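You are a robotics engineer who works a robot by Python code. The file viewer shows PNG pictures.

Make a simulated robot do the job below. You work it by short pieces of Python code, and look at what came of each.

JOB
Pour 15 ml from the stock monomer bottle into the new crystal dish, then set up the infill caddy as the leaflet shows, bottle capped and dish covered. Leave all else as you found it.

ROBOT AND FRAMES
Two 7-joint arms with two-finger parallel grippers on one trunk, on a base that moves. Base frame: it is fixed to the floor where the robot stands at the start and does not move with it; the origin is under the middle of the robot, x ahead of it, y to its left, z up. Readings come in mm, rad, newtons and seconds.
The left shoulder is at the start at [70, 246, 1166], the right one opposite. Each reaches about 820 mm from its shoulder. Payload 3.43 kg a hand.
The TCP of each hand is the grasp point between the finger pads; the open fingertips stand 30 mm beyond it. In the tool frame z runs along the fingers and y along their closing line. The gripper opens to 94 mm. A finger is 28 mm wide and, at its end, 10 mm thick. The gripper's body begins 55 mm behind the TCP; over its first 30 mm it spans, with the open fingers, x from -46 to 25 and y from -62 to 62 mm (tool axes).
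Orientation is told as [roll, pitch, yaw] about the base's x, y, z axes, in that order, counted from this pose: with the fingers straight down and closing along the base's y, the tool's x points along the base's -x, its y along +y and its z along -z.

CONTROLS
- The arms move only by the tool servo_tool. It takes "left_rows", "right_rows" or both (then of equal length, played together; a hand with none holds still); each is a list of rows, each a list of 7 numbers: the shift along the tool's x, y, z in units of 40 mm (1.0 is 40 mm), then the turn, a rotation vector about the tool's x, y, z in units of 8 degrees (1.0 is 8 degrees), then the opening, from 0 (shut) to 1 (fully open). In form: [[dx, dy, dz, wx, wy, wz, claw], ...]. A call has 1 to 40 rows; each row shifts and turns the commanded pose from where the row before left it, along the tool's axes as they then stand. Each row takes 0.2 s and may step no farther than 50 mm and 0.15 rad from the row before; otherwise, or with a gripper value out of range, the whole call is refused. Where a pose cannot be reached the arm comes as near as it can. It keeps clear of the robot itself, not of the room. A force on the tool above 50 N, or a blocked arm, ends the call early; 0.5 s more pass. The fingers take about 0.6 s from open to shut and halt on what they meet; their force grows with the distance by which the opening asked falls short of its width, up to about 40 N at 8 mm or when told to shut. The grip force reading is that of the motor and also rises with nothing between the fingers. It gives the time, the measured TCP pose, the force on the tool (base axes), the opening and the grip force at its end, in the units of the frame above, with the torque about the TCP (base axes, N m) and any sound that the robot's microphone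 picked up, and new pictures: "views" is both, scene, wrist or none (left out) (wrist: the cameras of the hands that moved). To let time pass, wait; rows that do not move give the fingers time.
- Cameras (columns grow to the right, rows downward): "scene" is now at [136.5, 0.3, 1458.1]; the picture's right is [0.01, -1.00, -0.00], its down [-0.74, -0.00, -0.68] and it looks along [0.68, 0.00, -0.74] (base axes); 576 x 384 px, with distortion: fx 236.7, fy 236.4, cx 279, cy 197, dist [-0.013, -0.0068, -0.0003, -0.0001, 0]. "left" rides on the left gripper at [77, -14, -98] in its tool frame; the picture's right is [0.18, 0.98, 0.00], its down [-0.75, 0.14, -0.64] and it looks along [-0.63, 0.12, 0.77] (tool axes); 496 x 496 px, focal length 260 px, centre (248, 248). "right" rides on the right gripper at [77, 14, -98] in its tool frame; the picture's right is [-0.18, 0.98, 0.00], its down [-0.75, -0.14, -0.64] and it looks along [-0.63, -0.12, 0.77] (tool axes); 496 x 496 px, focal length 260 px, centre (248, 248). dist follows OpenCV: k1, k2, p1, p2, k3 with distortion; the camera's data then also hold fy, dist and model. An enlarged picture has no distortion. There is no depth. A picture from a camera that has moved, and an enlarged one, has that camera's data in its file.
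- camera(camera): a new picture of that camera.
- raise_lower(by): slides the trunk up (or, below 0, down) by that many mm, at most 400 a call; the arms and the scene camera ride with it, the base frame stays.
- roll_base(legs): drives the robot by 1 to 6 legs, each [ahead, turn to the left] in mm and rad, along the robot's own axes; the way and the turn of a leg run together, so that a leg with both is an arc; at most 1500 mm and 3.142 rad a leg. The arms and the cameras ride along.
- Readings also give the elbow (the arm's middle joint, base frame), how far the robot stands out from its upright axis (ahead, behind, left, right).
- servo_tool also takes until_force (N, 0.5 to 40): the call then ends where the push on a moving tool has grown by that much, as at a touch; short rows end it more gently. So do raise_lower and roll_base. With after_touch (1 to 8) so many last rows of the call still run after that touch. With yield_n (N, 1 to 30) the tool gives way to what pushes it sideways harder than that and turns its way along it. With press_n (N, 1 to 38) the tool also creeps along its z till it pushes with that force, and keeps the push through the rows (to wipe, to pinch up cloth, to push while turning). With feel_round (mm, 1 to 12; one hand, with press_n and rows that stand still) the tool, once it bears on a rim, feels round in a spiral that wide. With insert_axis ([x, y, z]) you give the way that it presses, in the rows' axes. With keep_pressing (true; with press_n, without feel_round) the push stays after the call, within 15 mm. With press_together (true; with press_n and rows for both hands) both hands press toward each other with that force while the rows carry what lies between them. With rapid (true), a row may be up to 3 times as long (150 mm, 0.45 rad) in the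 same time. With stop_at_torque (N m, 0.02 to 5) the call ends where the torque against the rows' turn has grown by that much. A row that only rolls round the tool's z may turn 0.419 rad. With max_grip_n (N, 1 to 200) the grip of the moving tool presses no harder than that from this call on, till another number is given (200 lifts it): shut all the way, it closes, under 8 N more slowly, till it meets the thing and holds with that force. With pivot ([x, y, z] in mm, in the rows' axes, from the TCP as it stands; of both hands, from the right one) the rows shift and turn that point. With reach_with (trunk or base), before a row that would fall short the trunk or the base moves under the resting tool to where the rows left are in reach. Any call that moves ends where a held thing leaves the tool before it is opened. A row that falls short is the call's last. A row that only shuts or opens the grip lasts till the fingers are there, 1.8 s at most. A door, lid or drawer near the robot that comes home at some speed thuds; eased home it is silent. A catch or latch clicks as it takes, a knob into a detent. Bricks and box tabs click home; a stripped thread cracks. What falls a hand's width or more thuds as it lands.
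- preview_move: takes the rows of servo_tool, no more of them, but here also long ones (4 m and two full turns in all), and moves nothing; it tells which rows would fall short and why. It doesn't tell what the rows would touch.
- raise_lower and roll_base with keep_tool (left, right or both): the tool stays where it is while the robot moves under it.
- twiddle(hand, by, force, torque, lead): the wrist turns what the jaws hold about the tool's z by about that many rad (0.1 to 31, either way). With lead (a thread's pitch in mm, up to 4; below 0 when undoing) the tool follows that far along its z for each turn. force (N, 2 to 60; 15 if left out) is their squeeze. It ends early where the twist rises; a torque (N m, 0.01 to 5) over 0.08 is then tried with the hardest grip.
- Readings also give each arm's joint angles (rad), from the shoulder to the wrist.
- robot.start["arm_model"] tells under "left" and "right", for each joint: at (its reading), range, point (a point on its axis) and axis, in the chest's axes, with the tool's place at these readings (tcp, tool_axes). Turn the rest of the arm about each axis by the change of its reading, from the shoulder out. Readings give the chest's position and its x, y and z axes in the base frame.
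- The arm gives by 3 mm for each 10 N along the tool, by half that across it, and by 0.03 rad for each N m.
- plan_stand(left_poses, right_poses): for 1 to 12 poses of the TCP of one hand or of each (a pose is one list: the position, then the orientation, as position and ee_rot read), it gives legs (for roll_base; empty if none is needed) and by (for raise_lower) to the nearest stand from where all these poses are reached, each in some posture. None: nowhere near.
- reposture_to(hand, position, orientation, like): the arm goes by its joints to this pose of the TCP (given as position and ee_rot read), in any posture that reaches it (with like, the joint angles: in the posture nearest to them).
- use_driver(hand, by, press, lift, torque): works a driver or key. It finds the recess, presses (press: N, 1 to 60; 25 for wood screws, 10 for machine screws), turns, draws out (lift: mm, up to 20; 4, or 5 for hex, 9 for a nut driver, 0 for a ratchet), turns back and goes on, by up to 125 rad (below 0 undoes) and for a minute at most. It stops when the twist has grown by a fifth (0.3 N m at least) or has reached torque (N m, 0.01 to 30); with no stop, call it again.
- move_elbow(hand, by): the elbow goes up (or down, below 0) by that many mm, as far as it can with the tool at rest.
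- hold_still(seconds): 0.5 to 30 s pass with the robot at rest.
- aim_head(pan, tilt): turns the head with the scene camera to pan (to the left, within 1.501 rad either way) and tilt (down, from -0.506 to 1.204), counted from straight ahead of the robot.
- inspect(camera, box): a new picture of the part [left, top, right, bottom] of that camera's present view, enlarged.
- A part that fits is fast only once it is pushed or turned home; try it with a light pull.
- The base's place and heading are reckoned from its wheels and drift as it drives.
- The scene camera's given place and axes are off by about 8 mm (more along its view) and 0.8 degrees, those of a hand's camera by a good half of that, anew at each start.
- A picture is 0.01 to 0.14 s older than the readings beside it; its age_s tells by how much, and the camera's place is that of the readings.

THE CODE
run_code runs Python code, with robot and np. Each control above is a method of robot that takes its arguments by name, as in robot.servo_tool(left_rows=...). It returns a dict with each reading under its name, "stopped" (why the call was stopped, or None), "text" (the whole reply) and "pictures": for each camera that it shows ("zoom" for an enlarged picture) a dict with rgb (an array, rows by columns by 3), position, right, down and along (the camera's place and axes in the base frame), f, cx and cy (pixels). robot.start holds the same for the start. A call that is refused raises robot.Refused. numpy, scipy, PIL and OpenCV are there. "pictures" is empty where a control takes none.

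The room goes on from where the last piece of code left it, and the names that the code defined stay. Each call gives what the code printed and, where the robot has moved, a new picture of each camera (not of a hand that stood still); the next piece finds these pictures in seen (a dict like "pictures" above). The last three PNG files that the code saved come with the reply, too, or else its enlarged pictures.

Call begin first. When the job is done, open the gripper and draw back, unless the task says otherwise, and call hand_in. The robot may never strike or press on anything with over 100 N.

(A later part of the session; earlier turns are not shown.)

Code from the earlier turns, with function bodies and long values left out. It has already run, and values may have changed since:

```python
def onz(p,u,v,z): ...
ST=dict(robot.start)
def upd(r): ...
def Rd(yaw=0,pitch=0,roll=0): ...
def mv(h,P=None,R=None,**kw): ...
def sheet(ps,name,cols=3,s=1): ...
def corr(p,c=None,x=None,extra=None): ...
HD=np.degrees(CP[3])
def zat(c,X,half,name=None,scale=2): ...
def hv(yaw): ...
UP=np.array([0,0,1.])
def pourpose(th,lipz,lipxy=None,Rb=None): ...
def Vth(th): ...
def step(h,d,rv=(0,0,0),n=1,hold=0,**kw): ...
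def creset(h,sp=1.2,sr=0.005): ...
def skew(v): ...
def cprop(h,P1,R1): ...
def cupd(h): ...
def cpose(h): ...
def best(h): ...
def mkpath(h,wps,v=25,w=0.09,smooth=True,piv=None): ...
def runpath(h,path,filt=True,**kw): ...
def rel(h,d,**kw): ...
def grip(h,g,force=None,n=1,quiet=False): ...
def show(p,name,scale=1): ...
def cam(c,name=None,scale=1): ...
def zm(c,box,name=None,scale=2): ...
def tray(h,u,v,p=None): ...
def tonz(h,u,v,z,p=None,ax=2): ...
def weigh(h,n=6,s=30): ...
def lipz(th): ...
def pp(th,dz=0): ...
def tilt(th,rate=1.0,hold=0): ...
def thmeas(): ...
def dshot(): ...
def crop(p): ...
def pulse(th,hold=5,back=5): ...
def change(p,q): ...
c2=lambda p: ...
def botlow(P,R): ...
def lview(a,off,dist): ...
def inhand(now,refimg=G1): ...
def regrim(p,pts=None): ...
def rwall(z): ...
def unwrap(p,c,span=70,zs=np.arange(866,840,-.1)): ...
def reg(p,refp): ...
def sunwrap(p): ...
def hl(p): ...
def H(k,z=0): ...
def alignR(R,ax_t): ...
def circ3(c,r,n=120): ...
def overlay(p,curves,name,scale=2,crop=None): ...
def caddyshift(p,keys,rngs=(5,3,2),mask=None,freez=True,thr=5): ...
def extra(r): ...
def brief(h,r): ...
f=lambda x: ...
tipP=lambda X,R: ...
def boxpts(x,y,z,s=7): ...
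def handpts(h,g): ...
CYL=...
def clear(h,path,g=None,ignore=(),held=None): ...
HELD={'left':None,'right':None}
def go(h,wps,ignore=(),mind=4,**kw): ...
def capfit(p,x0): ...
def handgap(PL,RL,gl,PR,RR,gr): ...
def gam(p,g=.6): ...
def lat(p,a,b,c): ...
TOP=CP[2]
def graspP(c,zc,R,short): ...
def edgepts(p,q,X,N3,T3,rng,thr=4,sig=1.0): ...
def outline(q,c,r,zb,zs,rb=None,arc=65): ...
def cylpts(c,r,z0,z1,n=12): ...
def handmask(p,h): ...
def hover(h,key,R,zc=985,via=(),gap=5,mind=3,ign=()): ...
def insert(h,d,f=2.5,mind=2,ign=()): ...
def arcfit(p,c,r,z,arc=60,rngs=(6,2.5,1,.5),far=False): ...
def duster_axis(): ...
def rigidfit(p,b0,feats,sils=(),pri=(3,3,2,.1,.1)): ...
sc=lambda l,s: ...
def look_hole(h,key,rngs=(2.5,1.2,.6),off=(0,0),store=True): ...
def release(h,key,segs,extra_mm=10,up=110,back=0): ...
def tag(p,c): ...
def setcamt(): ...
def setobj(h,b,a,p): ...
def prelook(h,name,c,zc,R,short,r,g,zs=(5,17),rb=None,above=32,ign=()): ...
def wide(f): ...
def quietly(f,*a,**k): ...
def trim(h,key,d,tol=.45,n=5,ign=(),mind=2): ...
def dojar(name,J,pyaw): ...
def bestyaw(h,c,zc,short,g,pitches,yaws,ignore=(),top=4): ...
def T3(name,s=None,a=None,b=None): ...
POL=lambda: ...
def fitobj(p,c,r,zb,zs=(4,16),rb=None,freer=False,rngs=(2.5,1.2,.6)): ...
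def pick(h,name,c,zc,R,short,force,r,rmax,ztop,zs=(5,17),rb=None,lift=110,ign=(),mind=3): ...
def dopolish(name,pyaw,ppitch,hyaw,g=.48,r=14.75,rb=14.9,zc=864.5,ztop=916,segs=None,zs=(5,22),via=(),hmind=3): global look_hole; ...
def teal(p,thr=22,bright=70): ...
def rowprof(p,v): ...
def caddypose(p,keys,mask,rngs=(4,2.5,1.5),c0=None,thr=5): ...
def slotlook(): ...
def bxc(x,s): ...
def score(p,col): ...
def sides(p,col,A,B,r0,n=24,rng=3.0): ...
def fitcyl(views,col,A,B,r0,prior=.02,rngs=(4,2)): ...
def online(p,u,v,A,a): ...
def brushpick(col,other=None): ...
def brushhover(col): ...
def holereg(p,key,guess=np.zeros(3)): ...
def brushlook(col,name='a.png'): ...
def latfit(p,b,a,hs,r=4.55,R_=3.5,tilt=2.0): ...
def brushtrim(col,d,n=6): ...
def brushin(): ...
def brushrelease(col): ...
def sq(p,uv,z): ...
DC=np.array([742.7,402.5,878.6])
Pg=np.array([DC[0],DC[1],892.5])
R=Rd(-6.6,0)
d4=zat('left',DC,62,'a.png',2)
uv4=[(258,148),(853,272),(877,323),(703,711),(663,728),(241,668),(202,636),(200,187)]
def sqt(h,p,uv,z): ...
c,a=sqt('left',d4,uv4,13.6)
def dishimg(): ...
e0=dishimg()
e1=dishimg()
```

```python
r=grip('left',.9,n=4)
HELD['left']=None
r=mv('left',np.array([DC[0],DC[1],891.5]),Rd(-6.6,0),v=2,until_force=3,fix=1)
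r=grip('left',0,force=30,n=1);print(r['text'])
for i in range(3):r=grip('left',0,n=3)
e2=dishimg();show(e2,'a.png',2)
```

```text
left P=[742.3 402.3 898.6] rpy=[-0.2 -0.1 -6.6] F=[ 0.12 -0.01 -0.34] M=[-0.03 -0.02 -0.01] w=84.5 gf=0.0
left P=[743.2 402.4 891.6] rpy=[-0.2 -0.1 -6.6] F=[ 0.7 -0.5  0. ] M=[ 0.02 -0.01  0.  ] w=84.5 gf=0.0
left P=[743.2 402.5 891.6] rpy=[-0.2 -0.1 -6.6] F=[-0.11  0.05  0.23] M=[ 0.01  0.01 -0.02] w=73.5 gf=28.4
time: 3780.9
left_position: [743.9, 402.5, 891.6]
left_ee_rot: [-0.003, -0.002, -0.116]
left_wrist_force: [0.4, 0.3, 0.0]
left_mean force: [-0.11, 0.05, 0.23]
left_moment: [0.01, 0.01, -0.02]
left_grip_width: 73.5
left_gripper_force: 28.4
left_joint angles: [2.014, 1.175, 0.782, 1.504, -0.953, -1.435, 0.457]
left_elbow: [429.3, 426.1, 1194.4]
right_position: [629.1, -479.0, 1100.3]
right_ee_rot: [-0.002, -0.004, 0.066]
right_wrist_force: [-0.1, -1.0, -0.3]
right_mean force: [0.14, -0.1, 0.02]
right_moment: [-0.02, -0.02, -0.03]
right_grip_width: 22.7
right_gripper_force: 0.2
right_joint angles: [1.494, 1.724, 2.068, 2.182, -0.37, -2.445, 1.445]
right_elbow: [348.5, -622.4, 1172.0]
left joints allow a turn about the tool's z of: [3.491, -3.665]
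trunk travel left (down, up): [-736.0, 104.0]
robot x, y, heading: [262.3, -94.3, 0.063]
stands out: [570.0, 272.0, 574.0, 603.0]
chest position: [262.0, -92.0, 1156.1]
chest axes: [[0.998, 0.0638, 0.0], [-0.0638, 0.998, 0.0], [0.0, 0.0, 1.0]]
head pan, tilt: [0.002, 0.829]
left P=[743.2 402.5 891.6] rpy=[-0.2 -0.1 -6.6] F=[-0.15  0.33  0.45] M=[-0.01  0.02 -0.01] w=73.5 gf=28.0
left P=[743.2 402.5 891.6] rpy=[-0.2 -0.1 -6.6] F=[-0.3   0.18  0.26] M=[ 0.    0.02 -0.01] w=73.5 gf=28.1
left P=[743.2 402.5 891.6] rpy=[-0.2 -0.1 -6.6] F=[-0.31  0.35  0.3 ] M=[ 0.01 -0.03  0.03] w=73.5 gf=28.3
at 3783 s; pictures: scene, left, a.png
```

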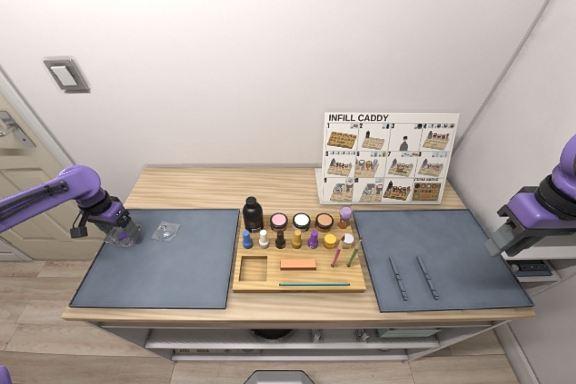

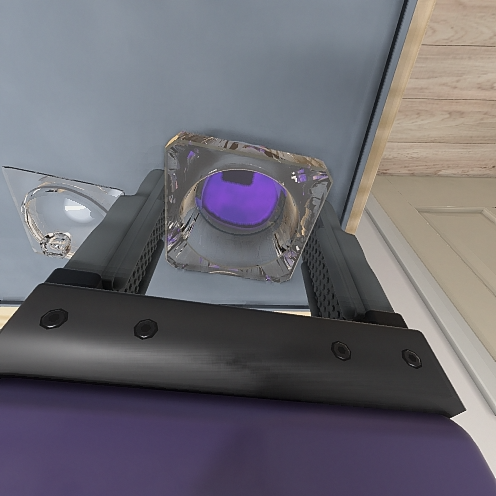

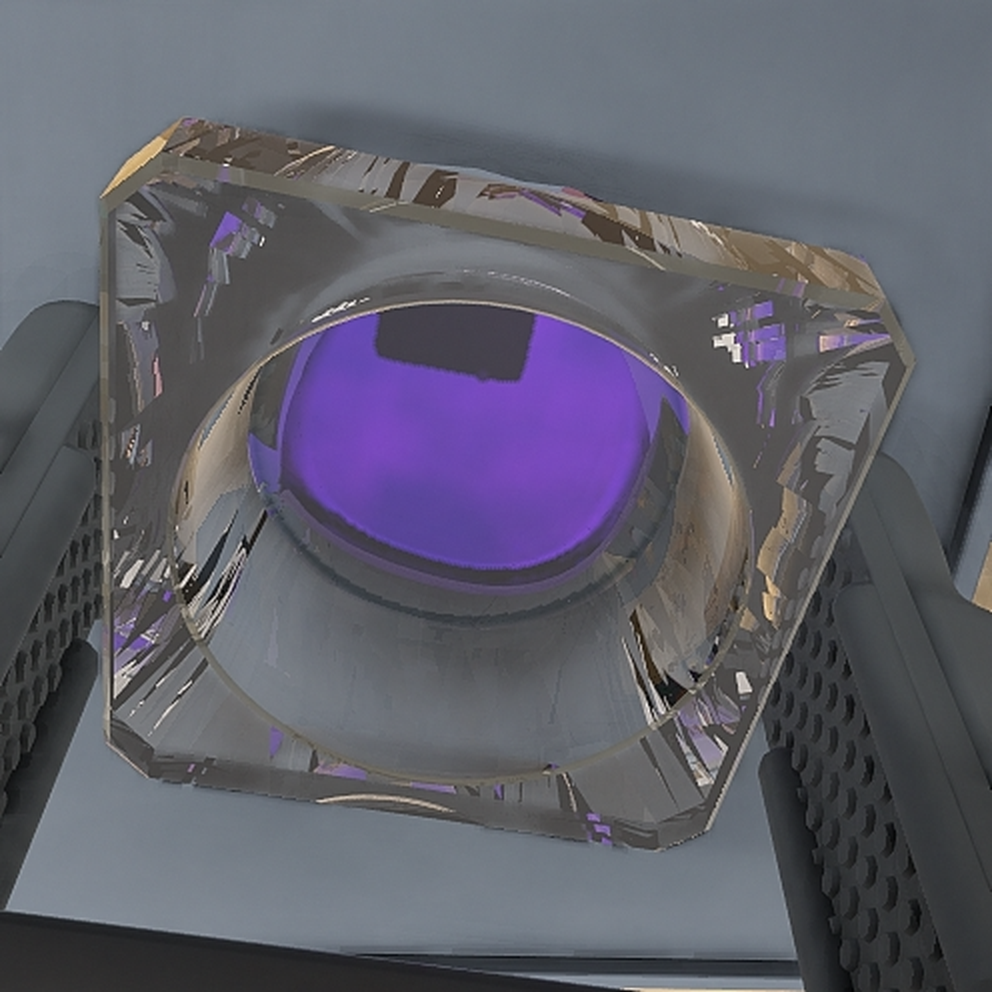

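```python
r=rel('left',[0,0,5],v=2.5)
upd(robot.hold_still(seconds=2));print(brief('left',ST))
e3=dishimg()
upd(robot.hold_still(seconds=5));print(brief('left',ST))
e4=dishimg()
sheet([e2,e3,e4],'a.png',3,1)
```

```text
left P=[743.1 401.7 896.1] rpy=[-0.2 -0.1 -6.6] F=[ 0.1  0.3 -2.9] M=[-0.03 -0.01  0.02] w=73.5 gf=29.0
left P=[743.1 401.7 896.1] rpy=[-0.2 -0.1 -6.6] F=[ 0.14 -0.07 -2.43] M=[-0.04 -0.01  0.03] w=73.5 gf=28.0
left P=[743.1 401.7 896.1] rpy=[-0.2 -0.1 -6.6] F=[-0.03  0.06 -2.36] M=[0.01 0.   0.  ] w=73.5 gf=28.3
at 3791 s; pictures: scene, left, a.png
```

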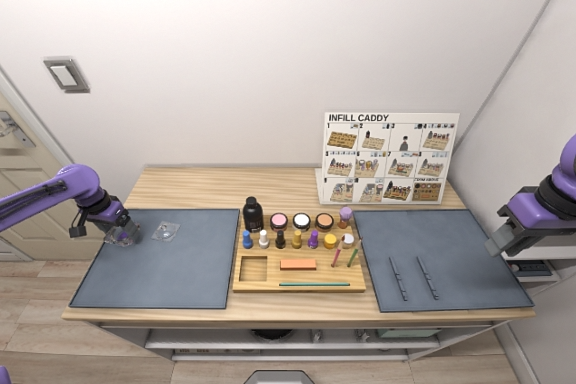

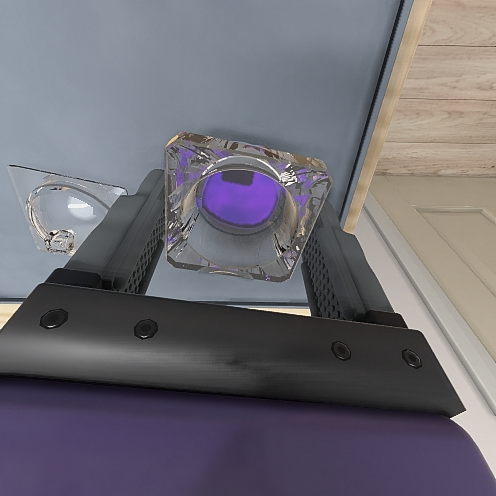

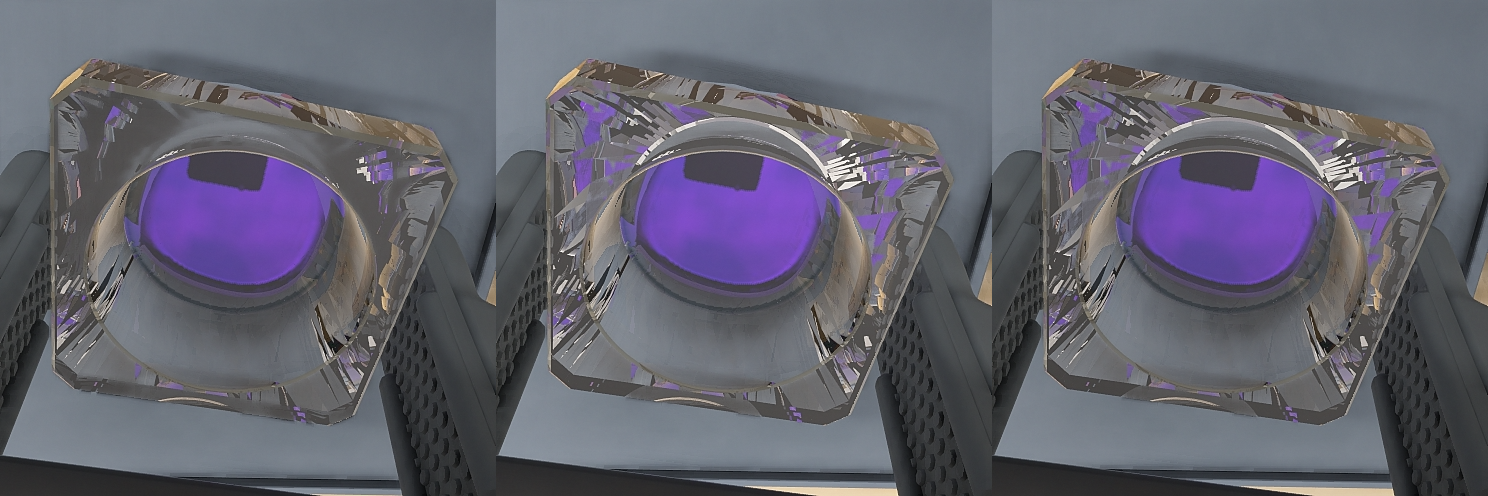

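```python
r=rel('left',[0,0,-9],v=.7,until_force=9,smooth=False,ignore=('mats','counter'))
upd(robot.hold_still(seconds=2));print(brief('left',ST))
e5=dishimg()
r=mv('left',np.array([743.1,402.,897]),Rd(-6.6,0),v=2.5)
upd(robot.hold_still(seconds=2));print(brief('left',ST))
e6=dishimg()
sheet([e4,e5,e6],'a.png',3,1)
```

```text
left P=[742.2 401.8 892.6] rpy=[-0.2 -0.1 -6.6] F=[-1.   1.2  7.2] M=[-0.04  0.14  0.  ] w=73.5 gf=28.3
left P=[742.2 401.7 892.6] rpy=[-0.2 -0.1 -6.6] F=[-0.91  1.83  8.36] M=[-0.03  0.09 -0.01] w=73.5 gf=28.4
left P=[742.8 401.4 896.3] rpy=[-0.2  0.  -6.6] F=[ 0.2 -0.3 -1.9] M=[0.   0.01 0.03] w=73.5 gf=28.5
left P=[743.  401.4 896.3] rpy=[-0.2 -0.1 -6.6] F=[-0.06  0.09 -2.45] M=[ 0.03 -0.05  0.01] w=73.5 gf=28.5
at 3799 s; pictures: scene, a.png
```

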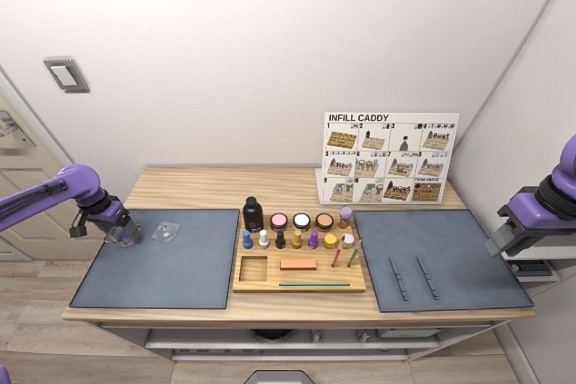

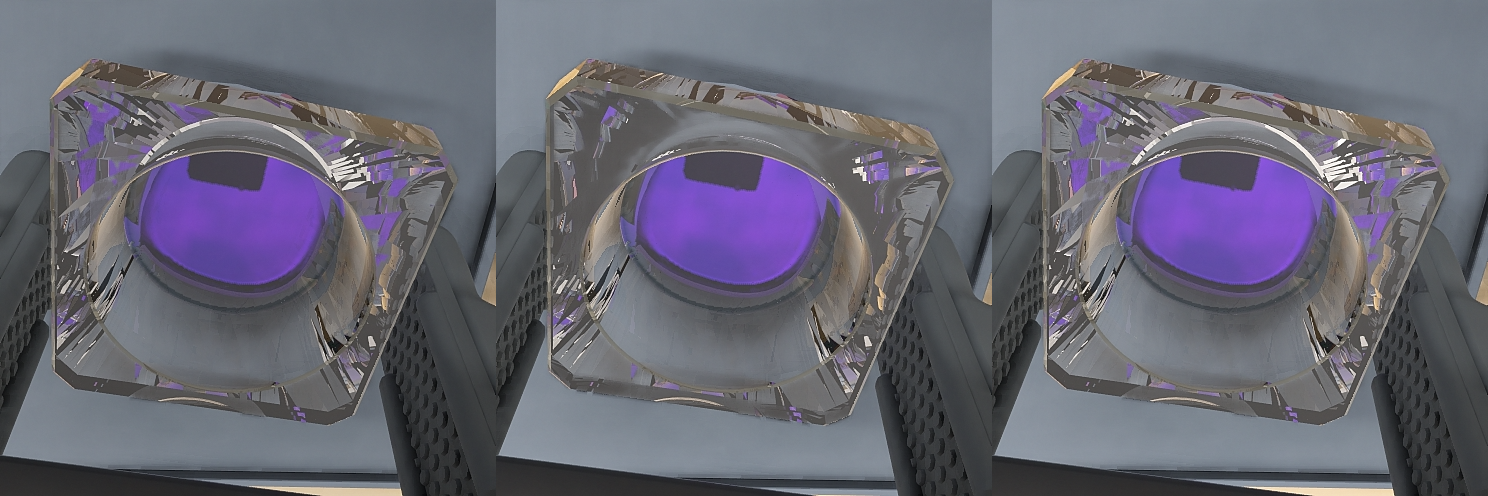

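```python
HELD['left']=np.vstack([boxpts((-37,37),(-37,37),(13,36)),cylpts((0,0),30,36,53.5)])
r=mv('left',np.array([700,398.,906]),Rd(-4,0),v=5,quiet=True)
r=mv('left',np.array([655,340.,912]),Rd(0,0),v=7,quiet=True)
r=mv('left',np.array([657,150.,922]),Rd(HD,0),v=10)
e7=dishimg();sheet([e6,e7],'a.png',2,1)
p=cam('left');print(caddypose(p,['dish','file','block'],handmask(p,'left'),c0=H('dish')))
```

```text
left P=[657.1 149.4 921.7] rpy=[-0.1  0.2  3.6] F=[ 0.3  0.2 -2.4] M=[ 0.02  0.   -0.02] w=73.5 gf=28.1
(array([-0.62, -1.25,  0.71, -0.02]), 17, np.float64(0.06))
at 3812 s; pictures: scene, left, a.png
```

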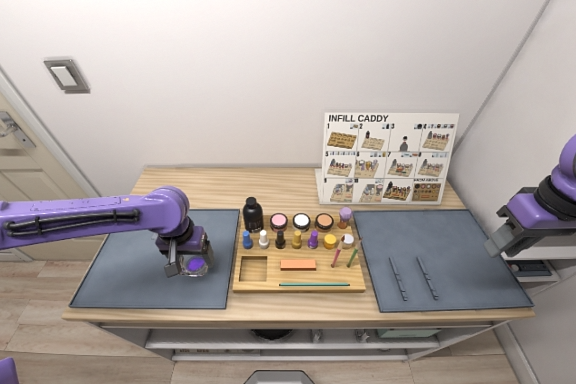

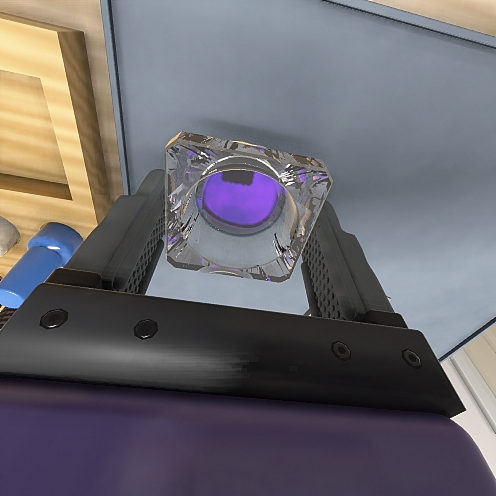

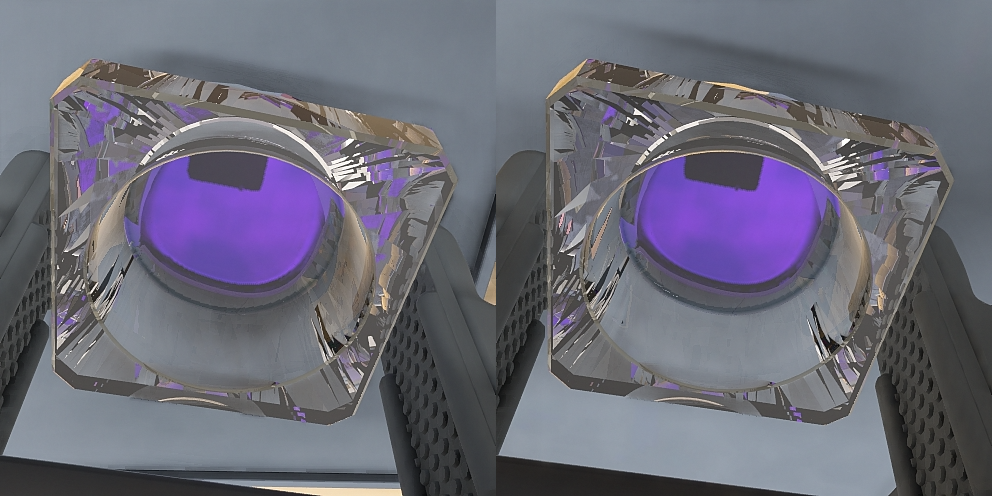

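```python
PK=H('dish')
r=mv('left',np.r_[(PK+hv(HD+90)*85)[:2],922],Rd(HD,0),v=6)
p=cam('left','a.png',2);print(caddypose(p,['dish','file','block'],handmask(p,'left'),c0=H('dish')))
z1=zat('left',PK,62,'b.png',2);print(caddypose(z1,['dish','file','block'],handmask(z1,'left'),rngs=(8,5,3),c0=H('dish')))
e8=dishimg();show(e8,'c.png',2)
```

```text
left P=[661.3  86.6 921.6] rpy=[-0.1  0.2  3.6] F=[-0.2 -0.9 -2.9] M=[0.01 0.03 0.01] w=73.5 gf=28.8
(array([-0.45, -0.66,  0.31,  0.07]), 26, np.float64(0.08))
(array([-0.54, -0.55,  0.5 ,  0.07]), 26, np.float64(0.07))
at 3815 s; pictures: scene, left, a.png, b.png, c.png
```

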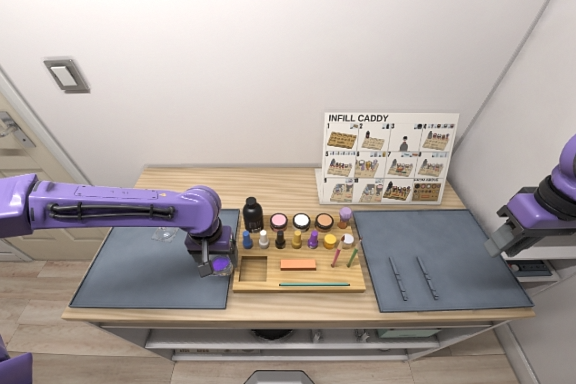

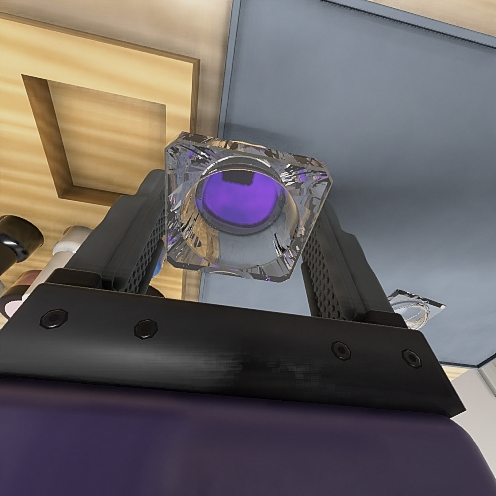

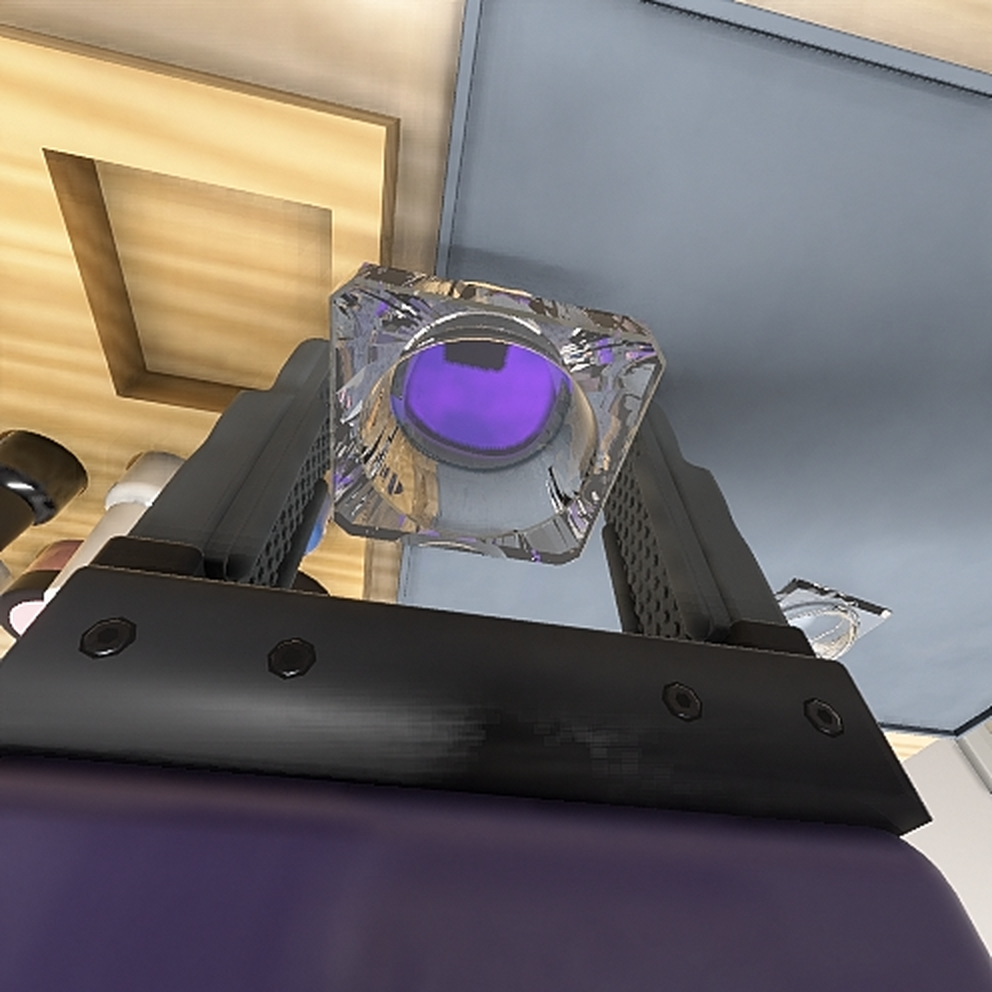

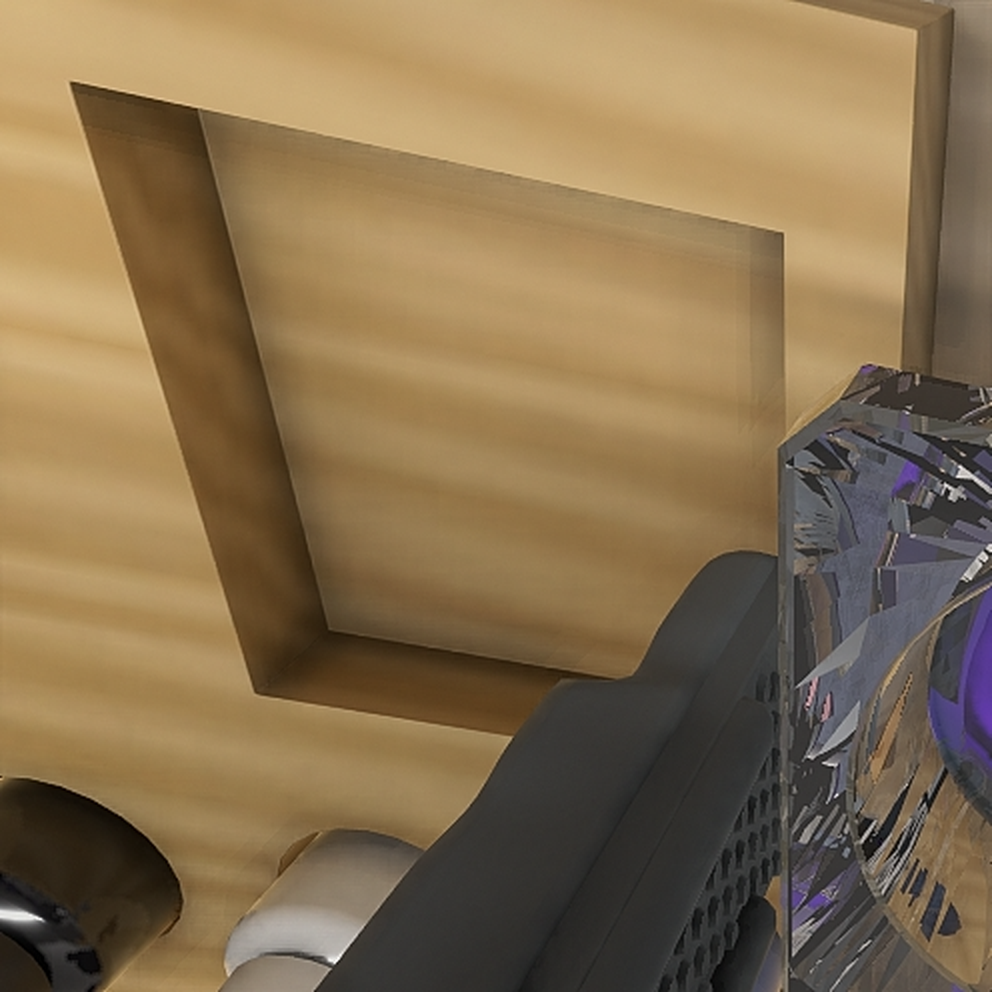

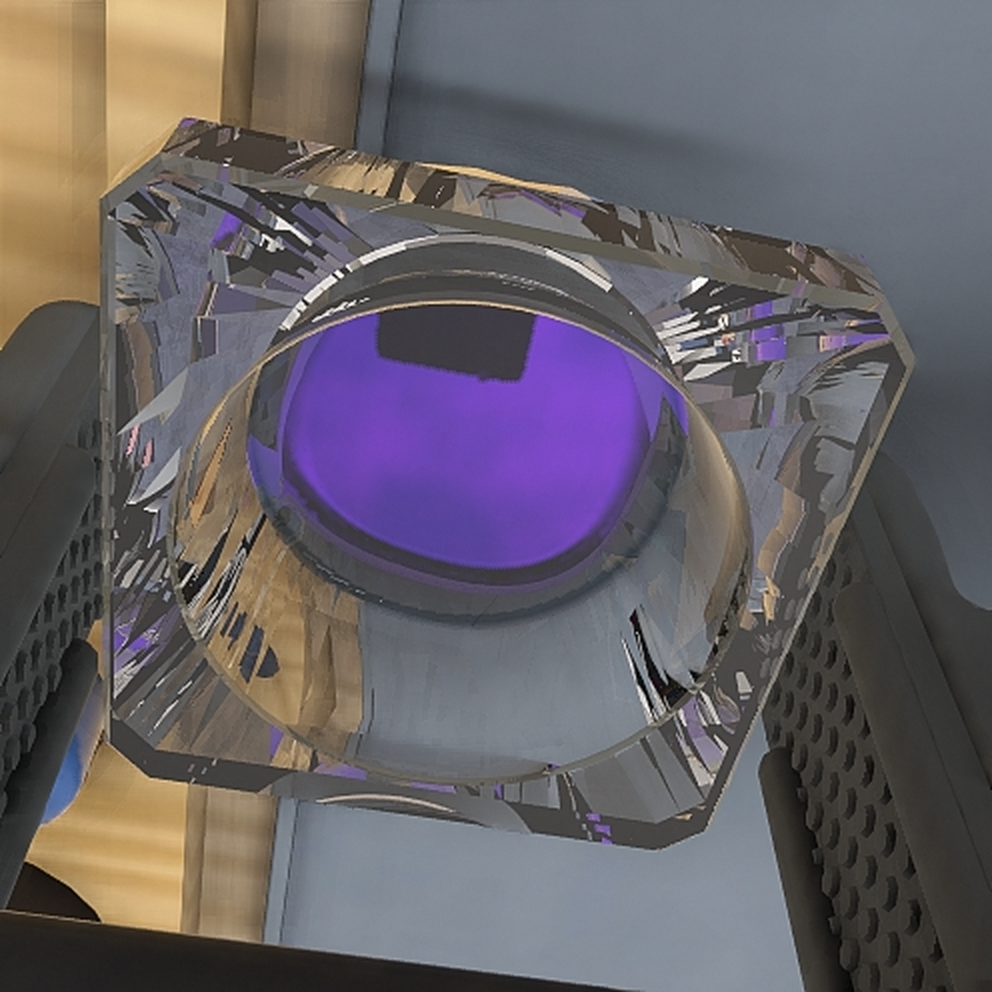

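```python
uv8=[(168,152),(886,303),(916,361),(706,831),(661,851),(152,778),(106,743),(100,199)]
for z in(12.5,13,13.6):c,a=sqt('left',e8,uv8,z)
c,a=sqt('left',e8,uv8,13.1)
PKc=PK+np.array([-.5,-.55,0]);R=Rd(HD+.07+a,0)
Pt=np.r_[(PKc-R@np.r_[c[:2],0])[:2],919];print(Pt)
r=mv('left',Pt,R,v=5,fix=1)
p=cam('left');print(caddypose(p,['dish','file','block'],handmask(p,'left'),c0=H('dish')))
z1=zat('left',PK,62,'a.png',2);s=zat('scene',PK+UP*10,60,'b.png',2)
```

```text
tool c [ 0.8   0.08 12.5 ] rot [ 0.48  0.26  0.13 -0.23] w 73.21 72.96
tool c [ 0.45  0.12 13.  ] rot [ 0.48  0.26  0.13 -0.23] w 73.55 73.3
tool c [ 0.03  0.18 13.6 ] rot [ 0.48  0.26  0.13 -0.23] w 73.96 73.71
tool c [ 0.38  0.13 13.1 ] rot [ 0.48  0.26  0.13 -0.23] w 73.61 73.37
[667.14   1.75 919.  ]
left P=[666.9   0.8 919. ] rpy=[-0.1  0.2  3.6] F=[-0.8  0.7 -2.6] M=[-0.04 -0.01 -0.02] w=73.5 gf=28.2
(array([0.15, 0.3 , 0.  , 0.01]), 31, np.float64(0.07))
at 3820 s; pictures: scene, left, a.png, b.png
```

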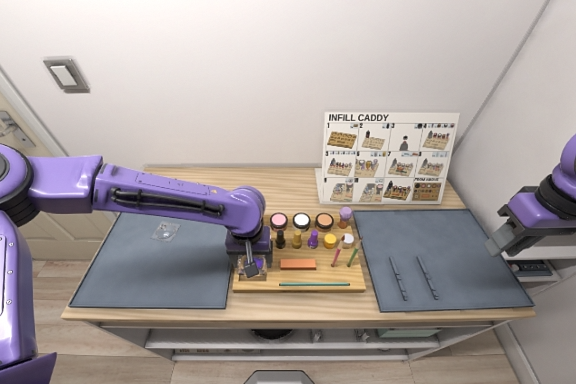

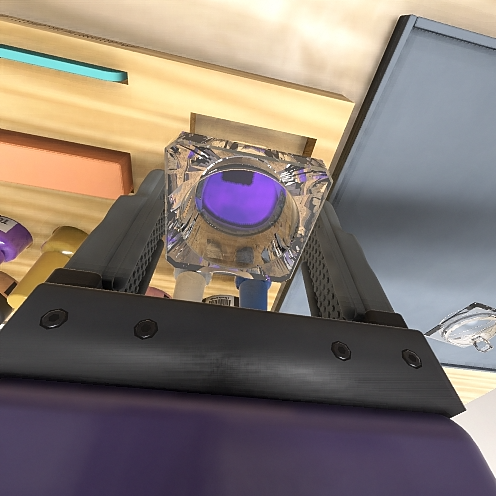

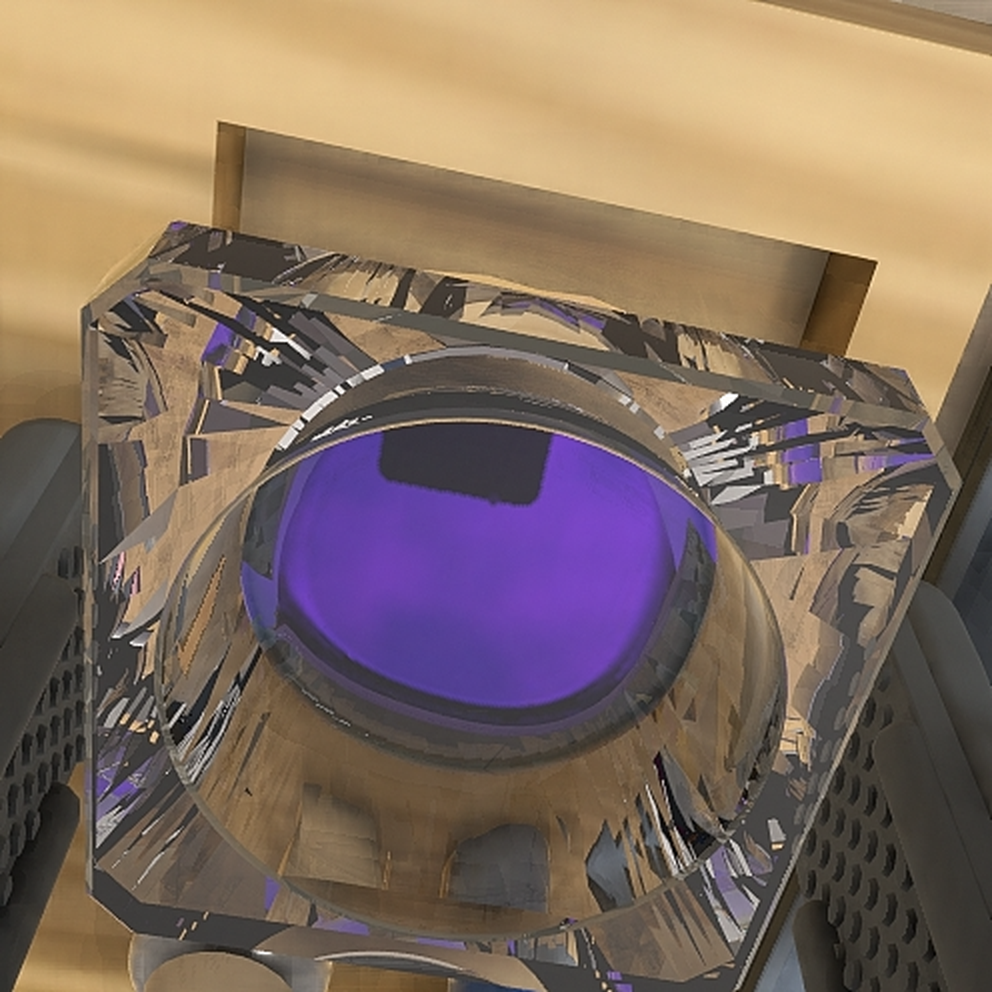

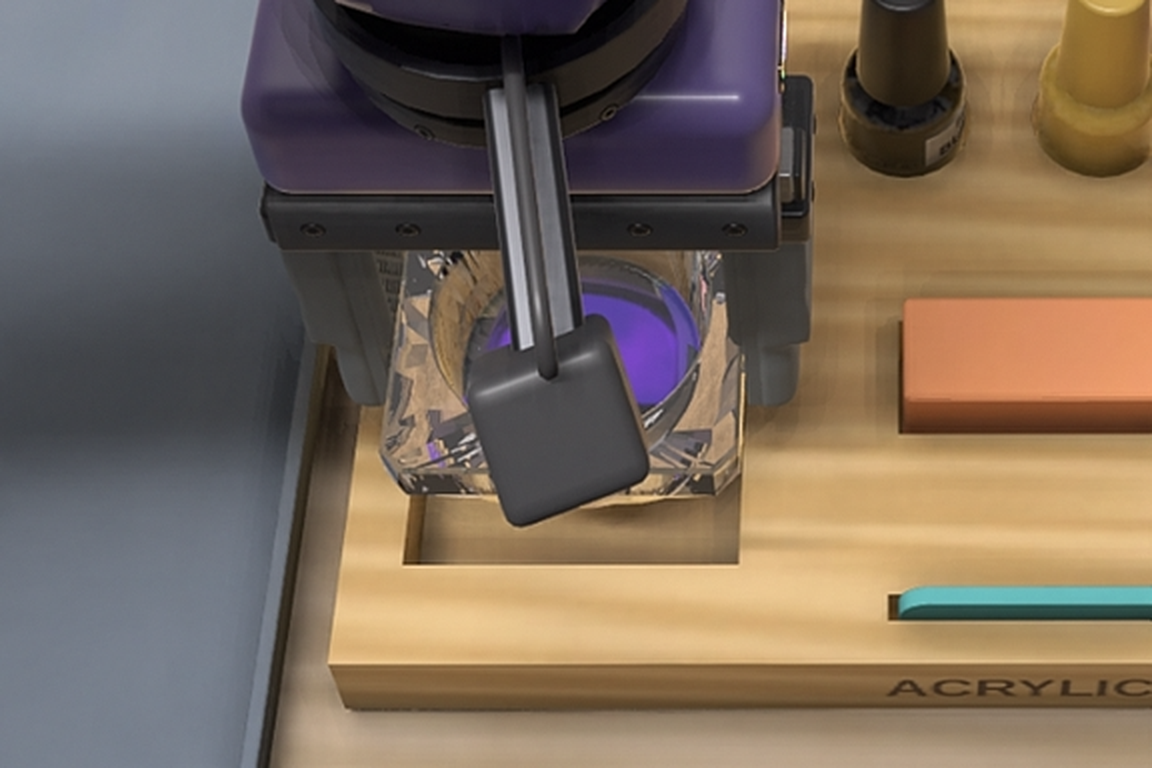

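```python
def pocketoff(p,uvL,uvR):
    q=corr(p);A=onz(q,uvL[0]/2,uvL[1]/2,TOP);B=onz(q,uvR[0]/2,uvR[1]/2,TOP);d=B-A;yw=np.degrees(np.arctan2(d[1],d[0]))-90
    ctr=(A+B)/2+hv(yw)*36.41;P,R=p['tcp'];dc=P+R@np.r_[c[:2],35]
    print('pocket w',np.linalg.norm(d).round(2),'yaw',round(yw,2),'ctr',ctr,'need',(ctr-dc)[:2]);return (ctr-dc)*[1,1,0],yw
nd,yw=pocketoff(z1,(218,121),(878,262))
r=rel('left',nd+[0,0,-4],v=2,ignore=('caddy',),fix=1)
r=rel('left',[0,0,-12],v=1.5,until_force=2,smooth=False,ignore=('caddy','mats','counter'))
z1=zat('left',PK,62,'a.png',2)
```

```text
pocket w 73.04 yaw 3.68 ctr [667.47   2.44 857.41] need [1.09 1.57]
left P=[667.8   2.4 915.5] rpy=[-0.1  0.2  3.6] F=[-0.2 -0.4 -2.8] M=[0.02 0.   0.01] w=73.5 gf=28.6
left P=[666.9   2.6 903.4] rpy=[-0.1  0.2  3.6] F=[-0.3  0.1 -2.4] M=[ 0.01 -0.03 -0.01] w=73.5 gf=28.5
at 3824 s; pictures: scene, left, a.png
```

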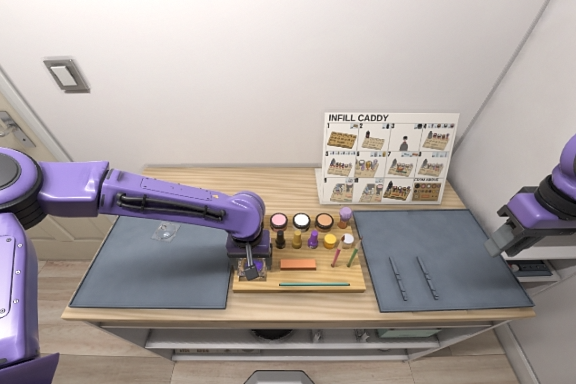

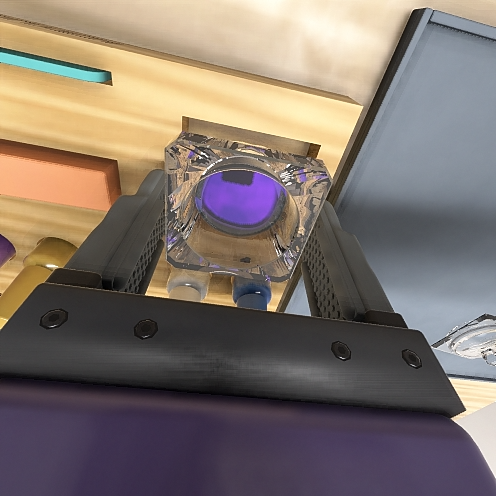

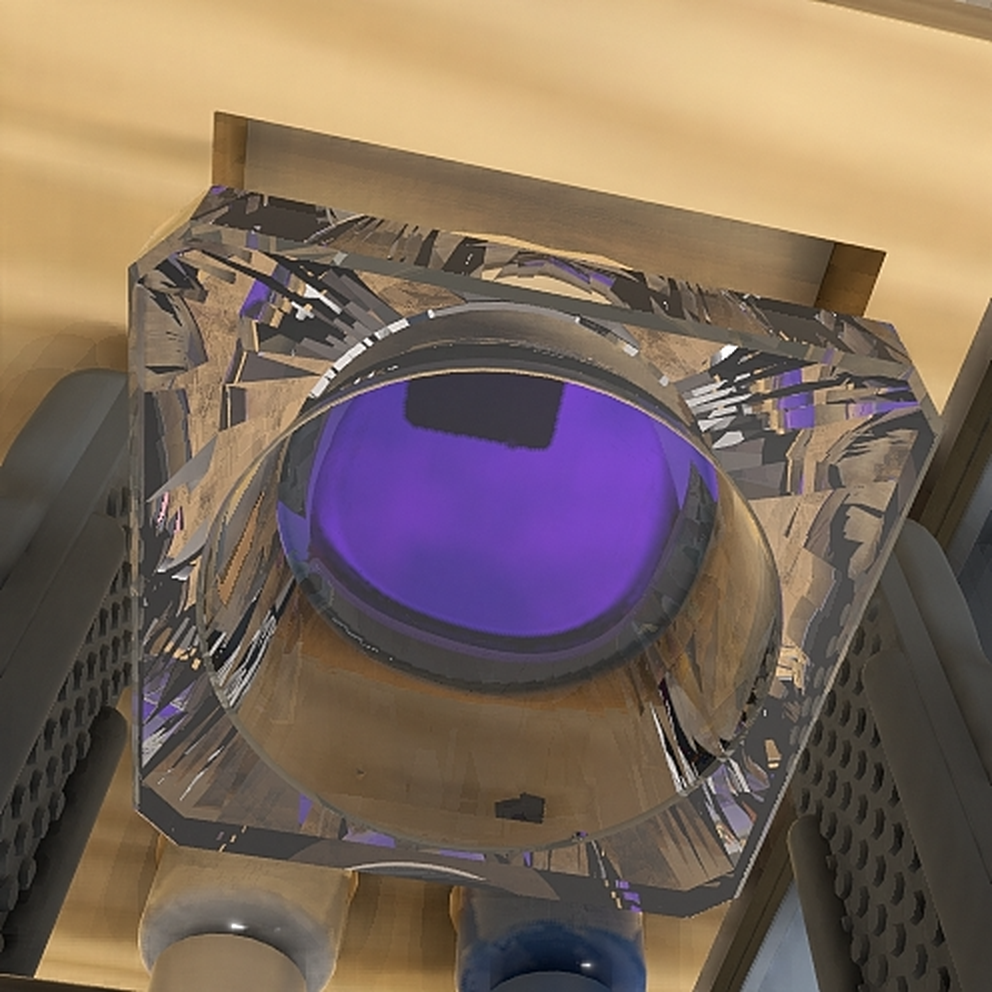

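```python
nd,yw=pocketoff(z1,(215,111),(886,252))
if np.linalg.norm(nd)<2.5:
    r=rel('left',nd+[0,0,-3],v=1,ignore=('caddy','mats','counter'),until_force=2)
    r=rel('left',[0,0,-12],v=.6,until_force=3,smooth=False,ignore=('caddy','mats','counter'))
    upd(robot.hold_still(seconds=1.5));print(brief('left',ST))
    z1=zat('left',PK,62,'a.png',2);s=zat('scene',PK+UP*10,60,'b.png',2)
```

```text
pocket w 72.67 yaw 3.7 ctr [666.07   2.55 857.41] need [-0.4  -0.06]
left P=[667.3   2.  901.1] rpy=[-0.1  0.2  3.6] F=[ 0.6  0.2 -2.9] M=[-0.02  0.    0.03] w=73.5 gf=28.8
left P=[666.5   2.1 892. ] rpy=[-0.1  0.2  3.6] F=[-0.4  0.4 -2.3] M=[ 0.   -0.01 -0.01] w=73.5 gf=28.3 STOP stopped in row 18 (left hand): the force on the tool changed by as much as was asked
left P=[666.5   2.1 892. ] rpy=[-0.1  0.2  3.6] F=[-0.09 -0.01 -2.11] M=[0.01 0.   0.  ] w=73.5 gf=28.5
at 3831 s; pictures: scene, left, a.png, b.png
```

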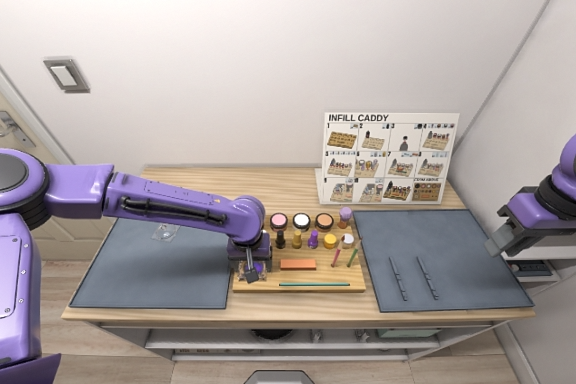

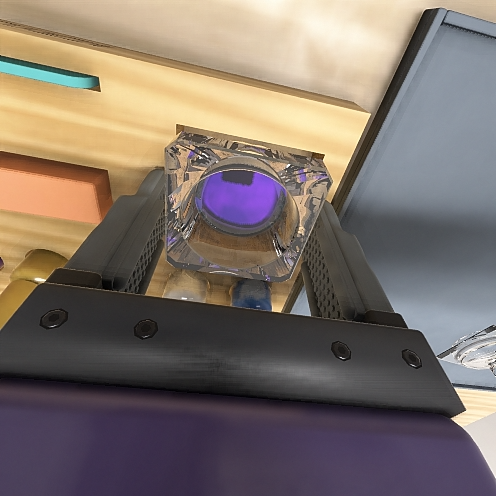

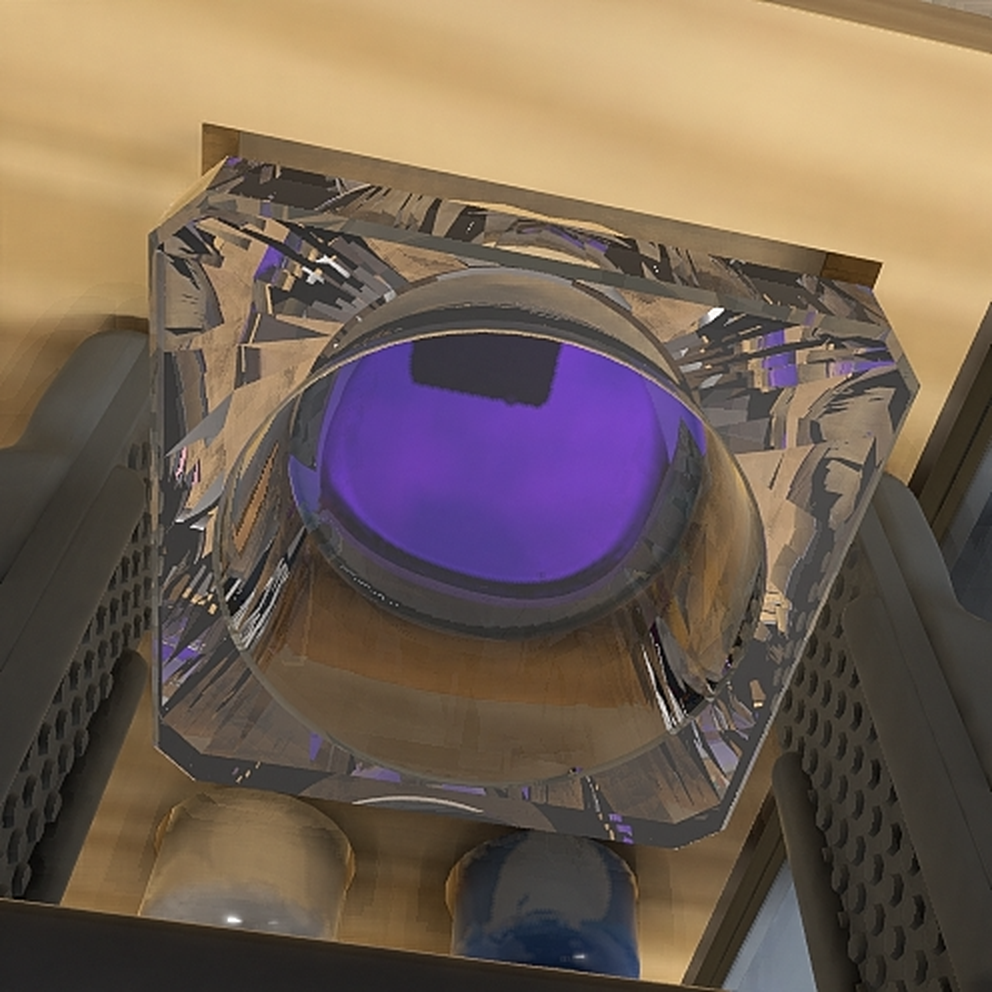

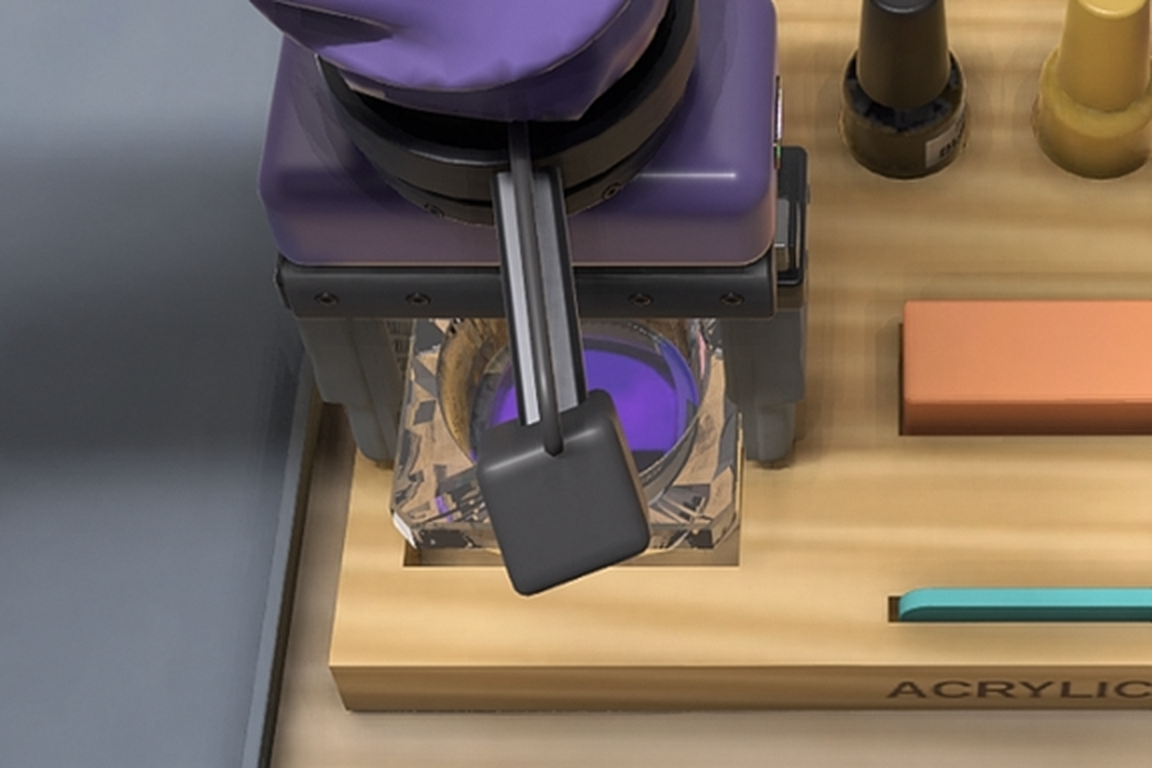

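```python
r=rel('left',[0,0,-.8],v=.4,smooth=False,ignore=('caddy','mats','counter'),mind=-10)
upd(robot.hold_still(seconds=1.5));print(brief('left',ST))
if ST['left_mean force'][2]<-1:
    r=rel('left',[0,0,-.6],v=.3,smooth=False,ignore=('caddy','mats','counter'),mind=-10)
    upd(robot.hold_still(seconds=1.5));print(brief('left',ST))
r=grip('left',.9,n=5);HELD['left']=None
r=rel('left',[0,0,45],v=4,mind=0)
z1=zat('left',PK+UP*20,62,'a.png',2)
```

```text
left P=[666.6   2.  891.8] rpy=[-0.1  0.2  3.6] F=[-1.3 -1.1 -0.1] M=[0.   0.   0.01] w=73.5 gf=28.3
left P=[666.5   2.  891.8] rpy=[-0.1  0.1  3.6] F=[-0.4   0.18 -0.25] M=[-0.01 -0.01 -0.02] w=73.5 gf=28.4
left P=[666.3   2.  891.5] rpy=[-0.1  0.1  3.6] F=[-0.05 -0.08 -0.2 ] M=[-0.01  0.02 -0.01] w=84.4 gf=0.0
left P=[666.2   1.7 936.9] rpy=[-0.1  0.1  3.6] F=[ 0.  -0.2 -0.2] M=[0.02 0.02 0.03] w=84.4 gf=0.0
at 3838 s; pictures: scene, left, a.png
```

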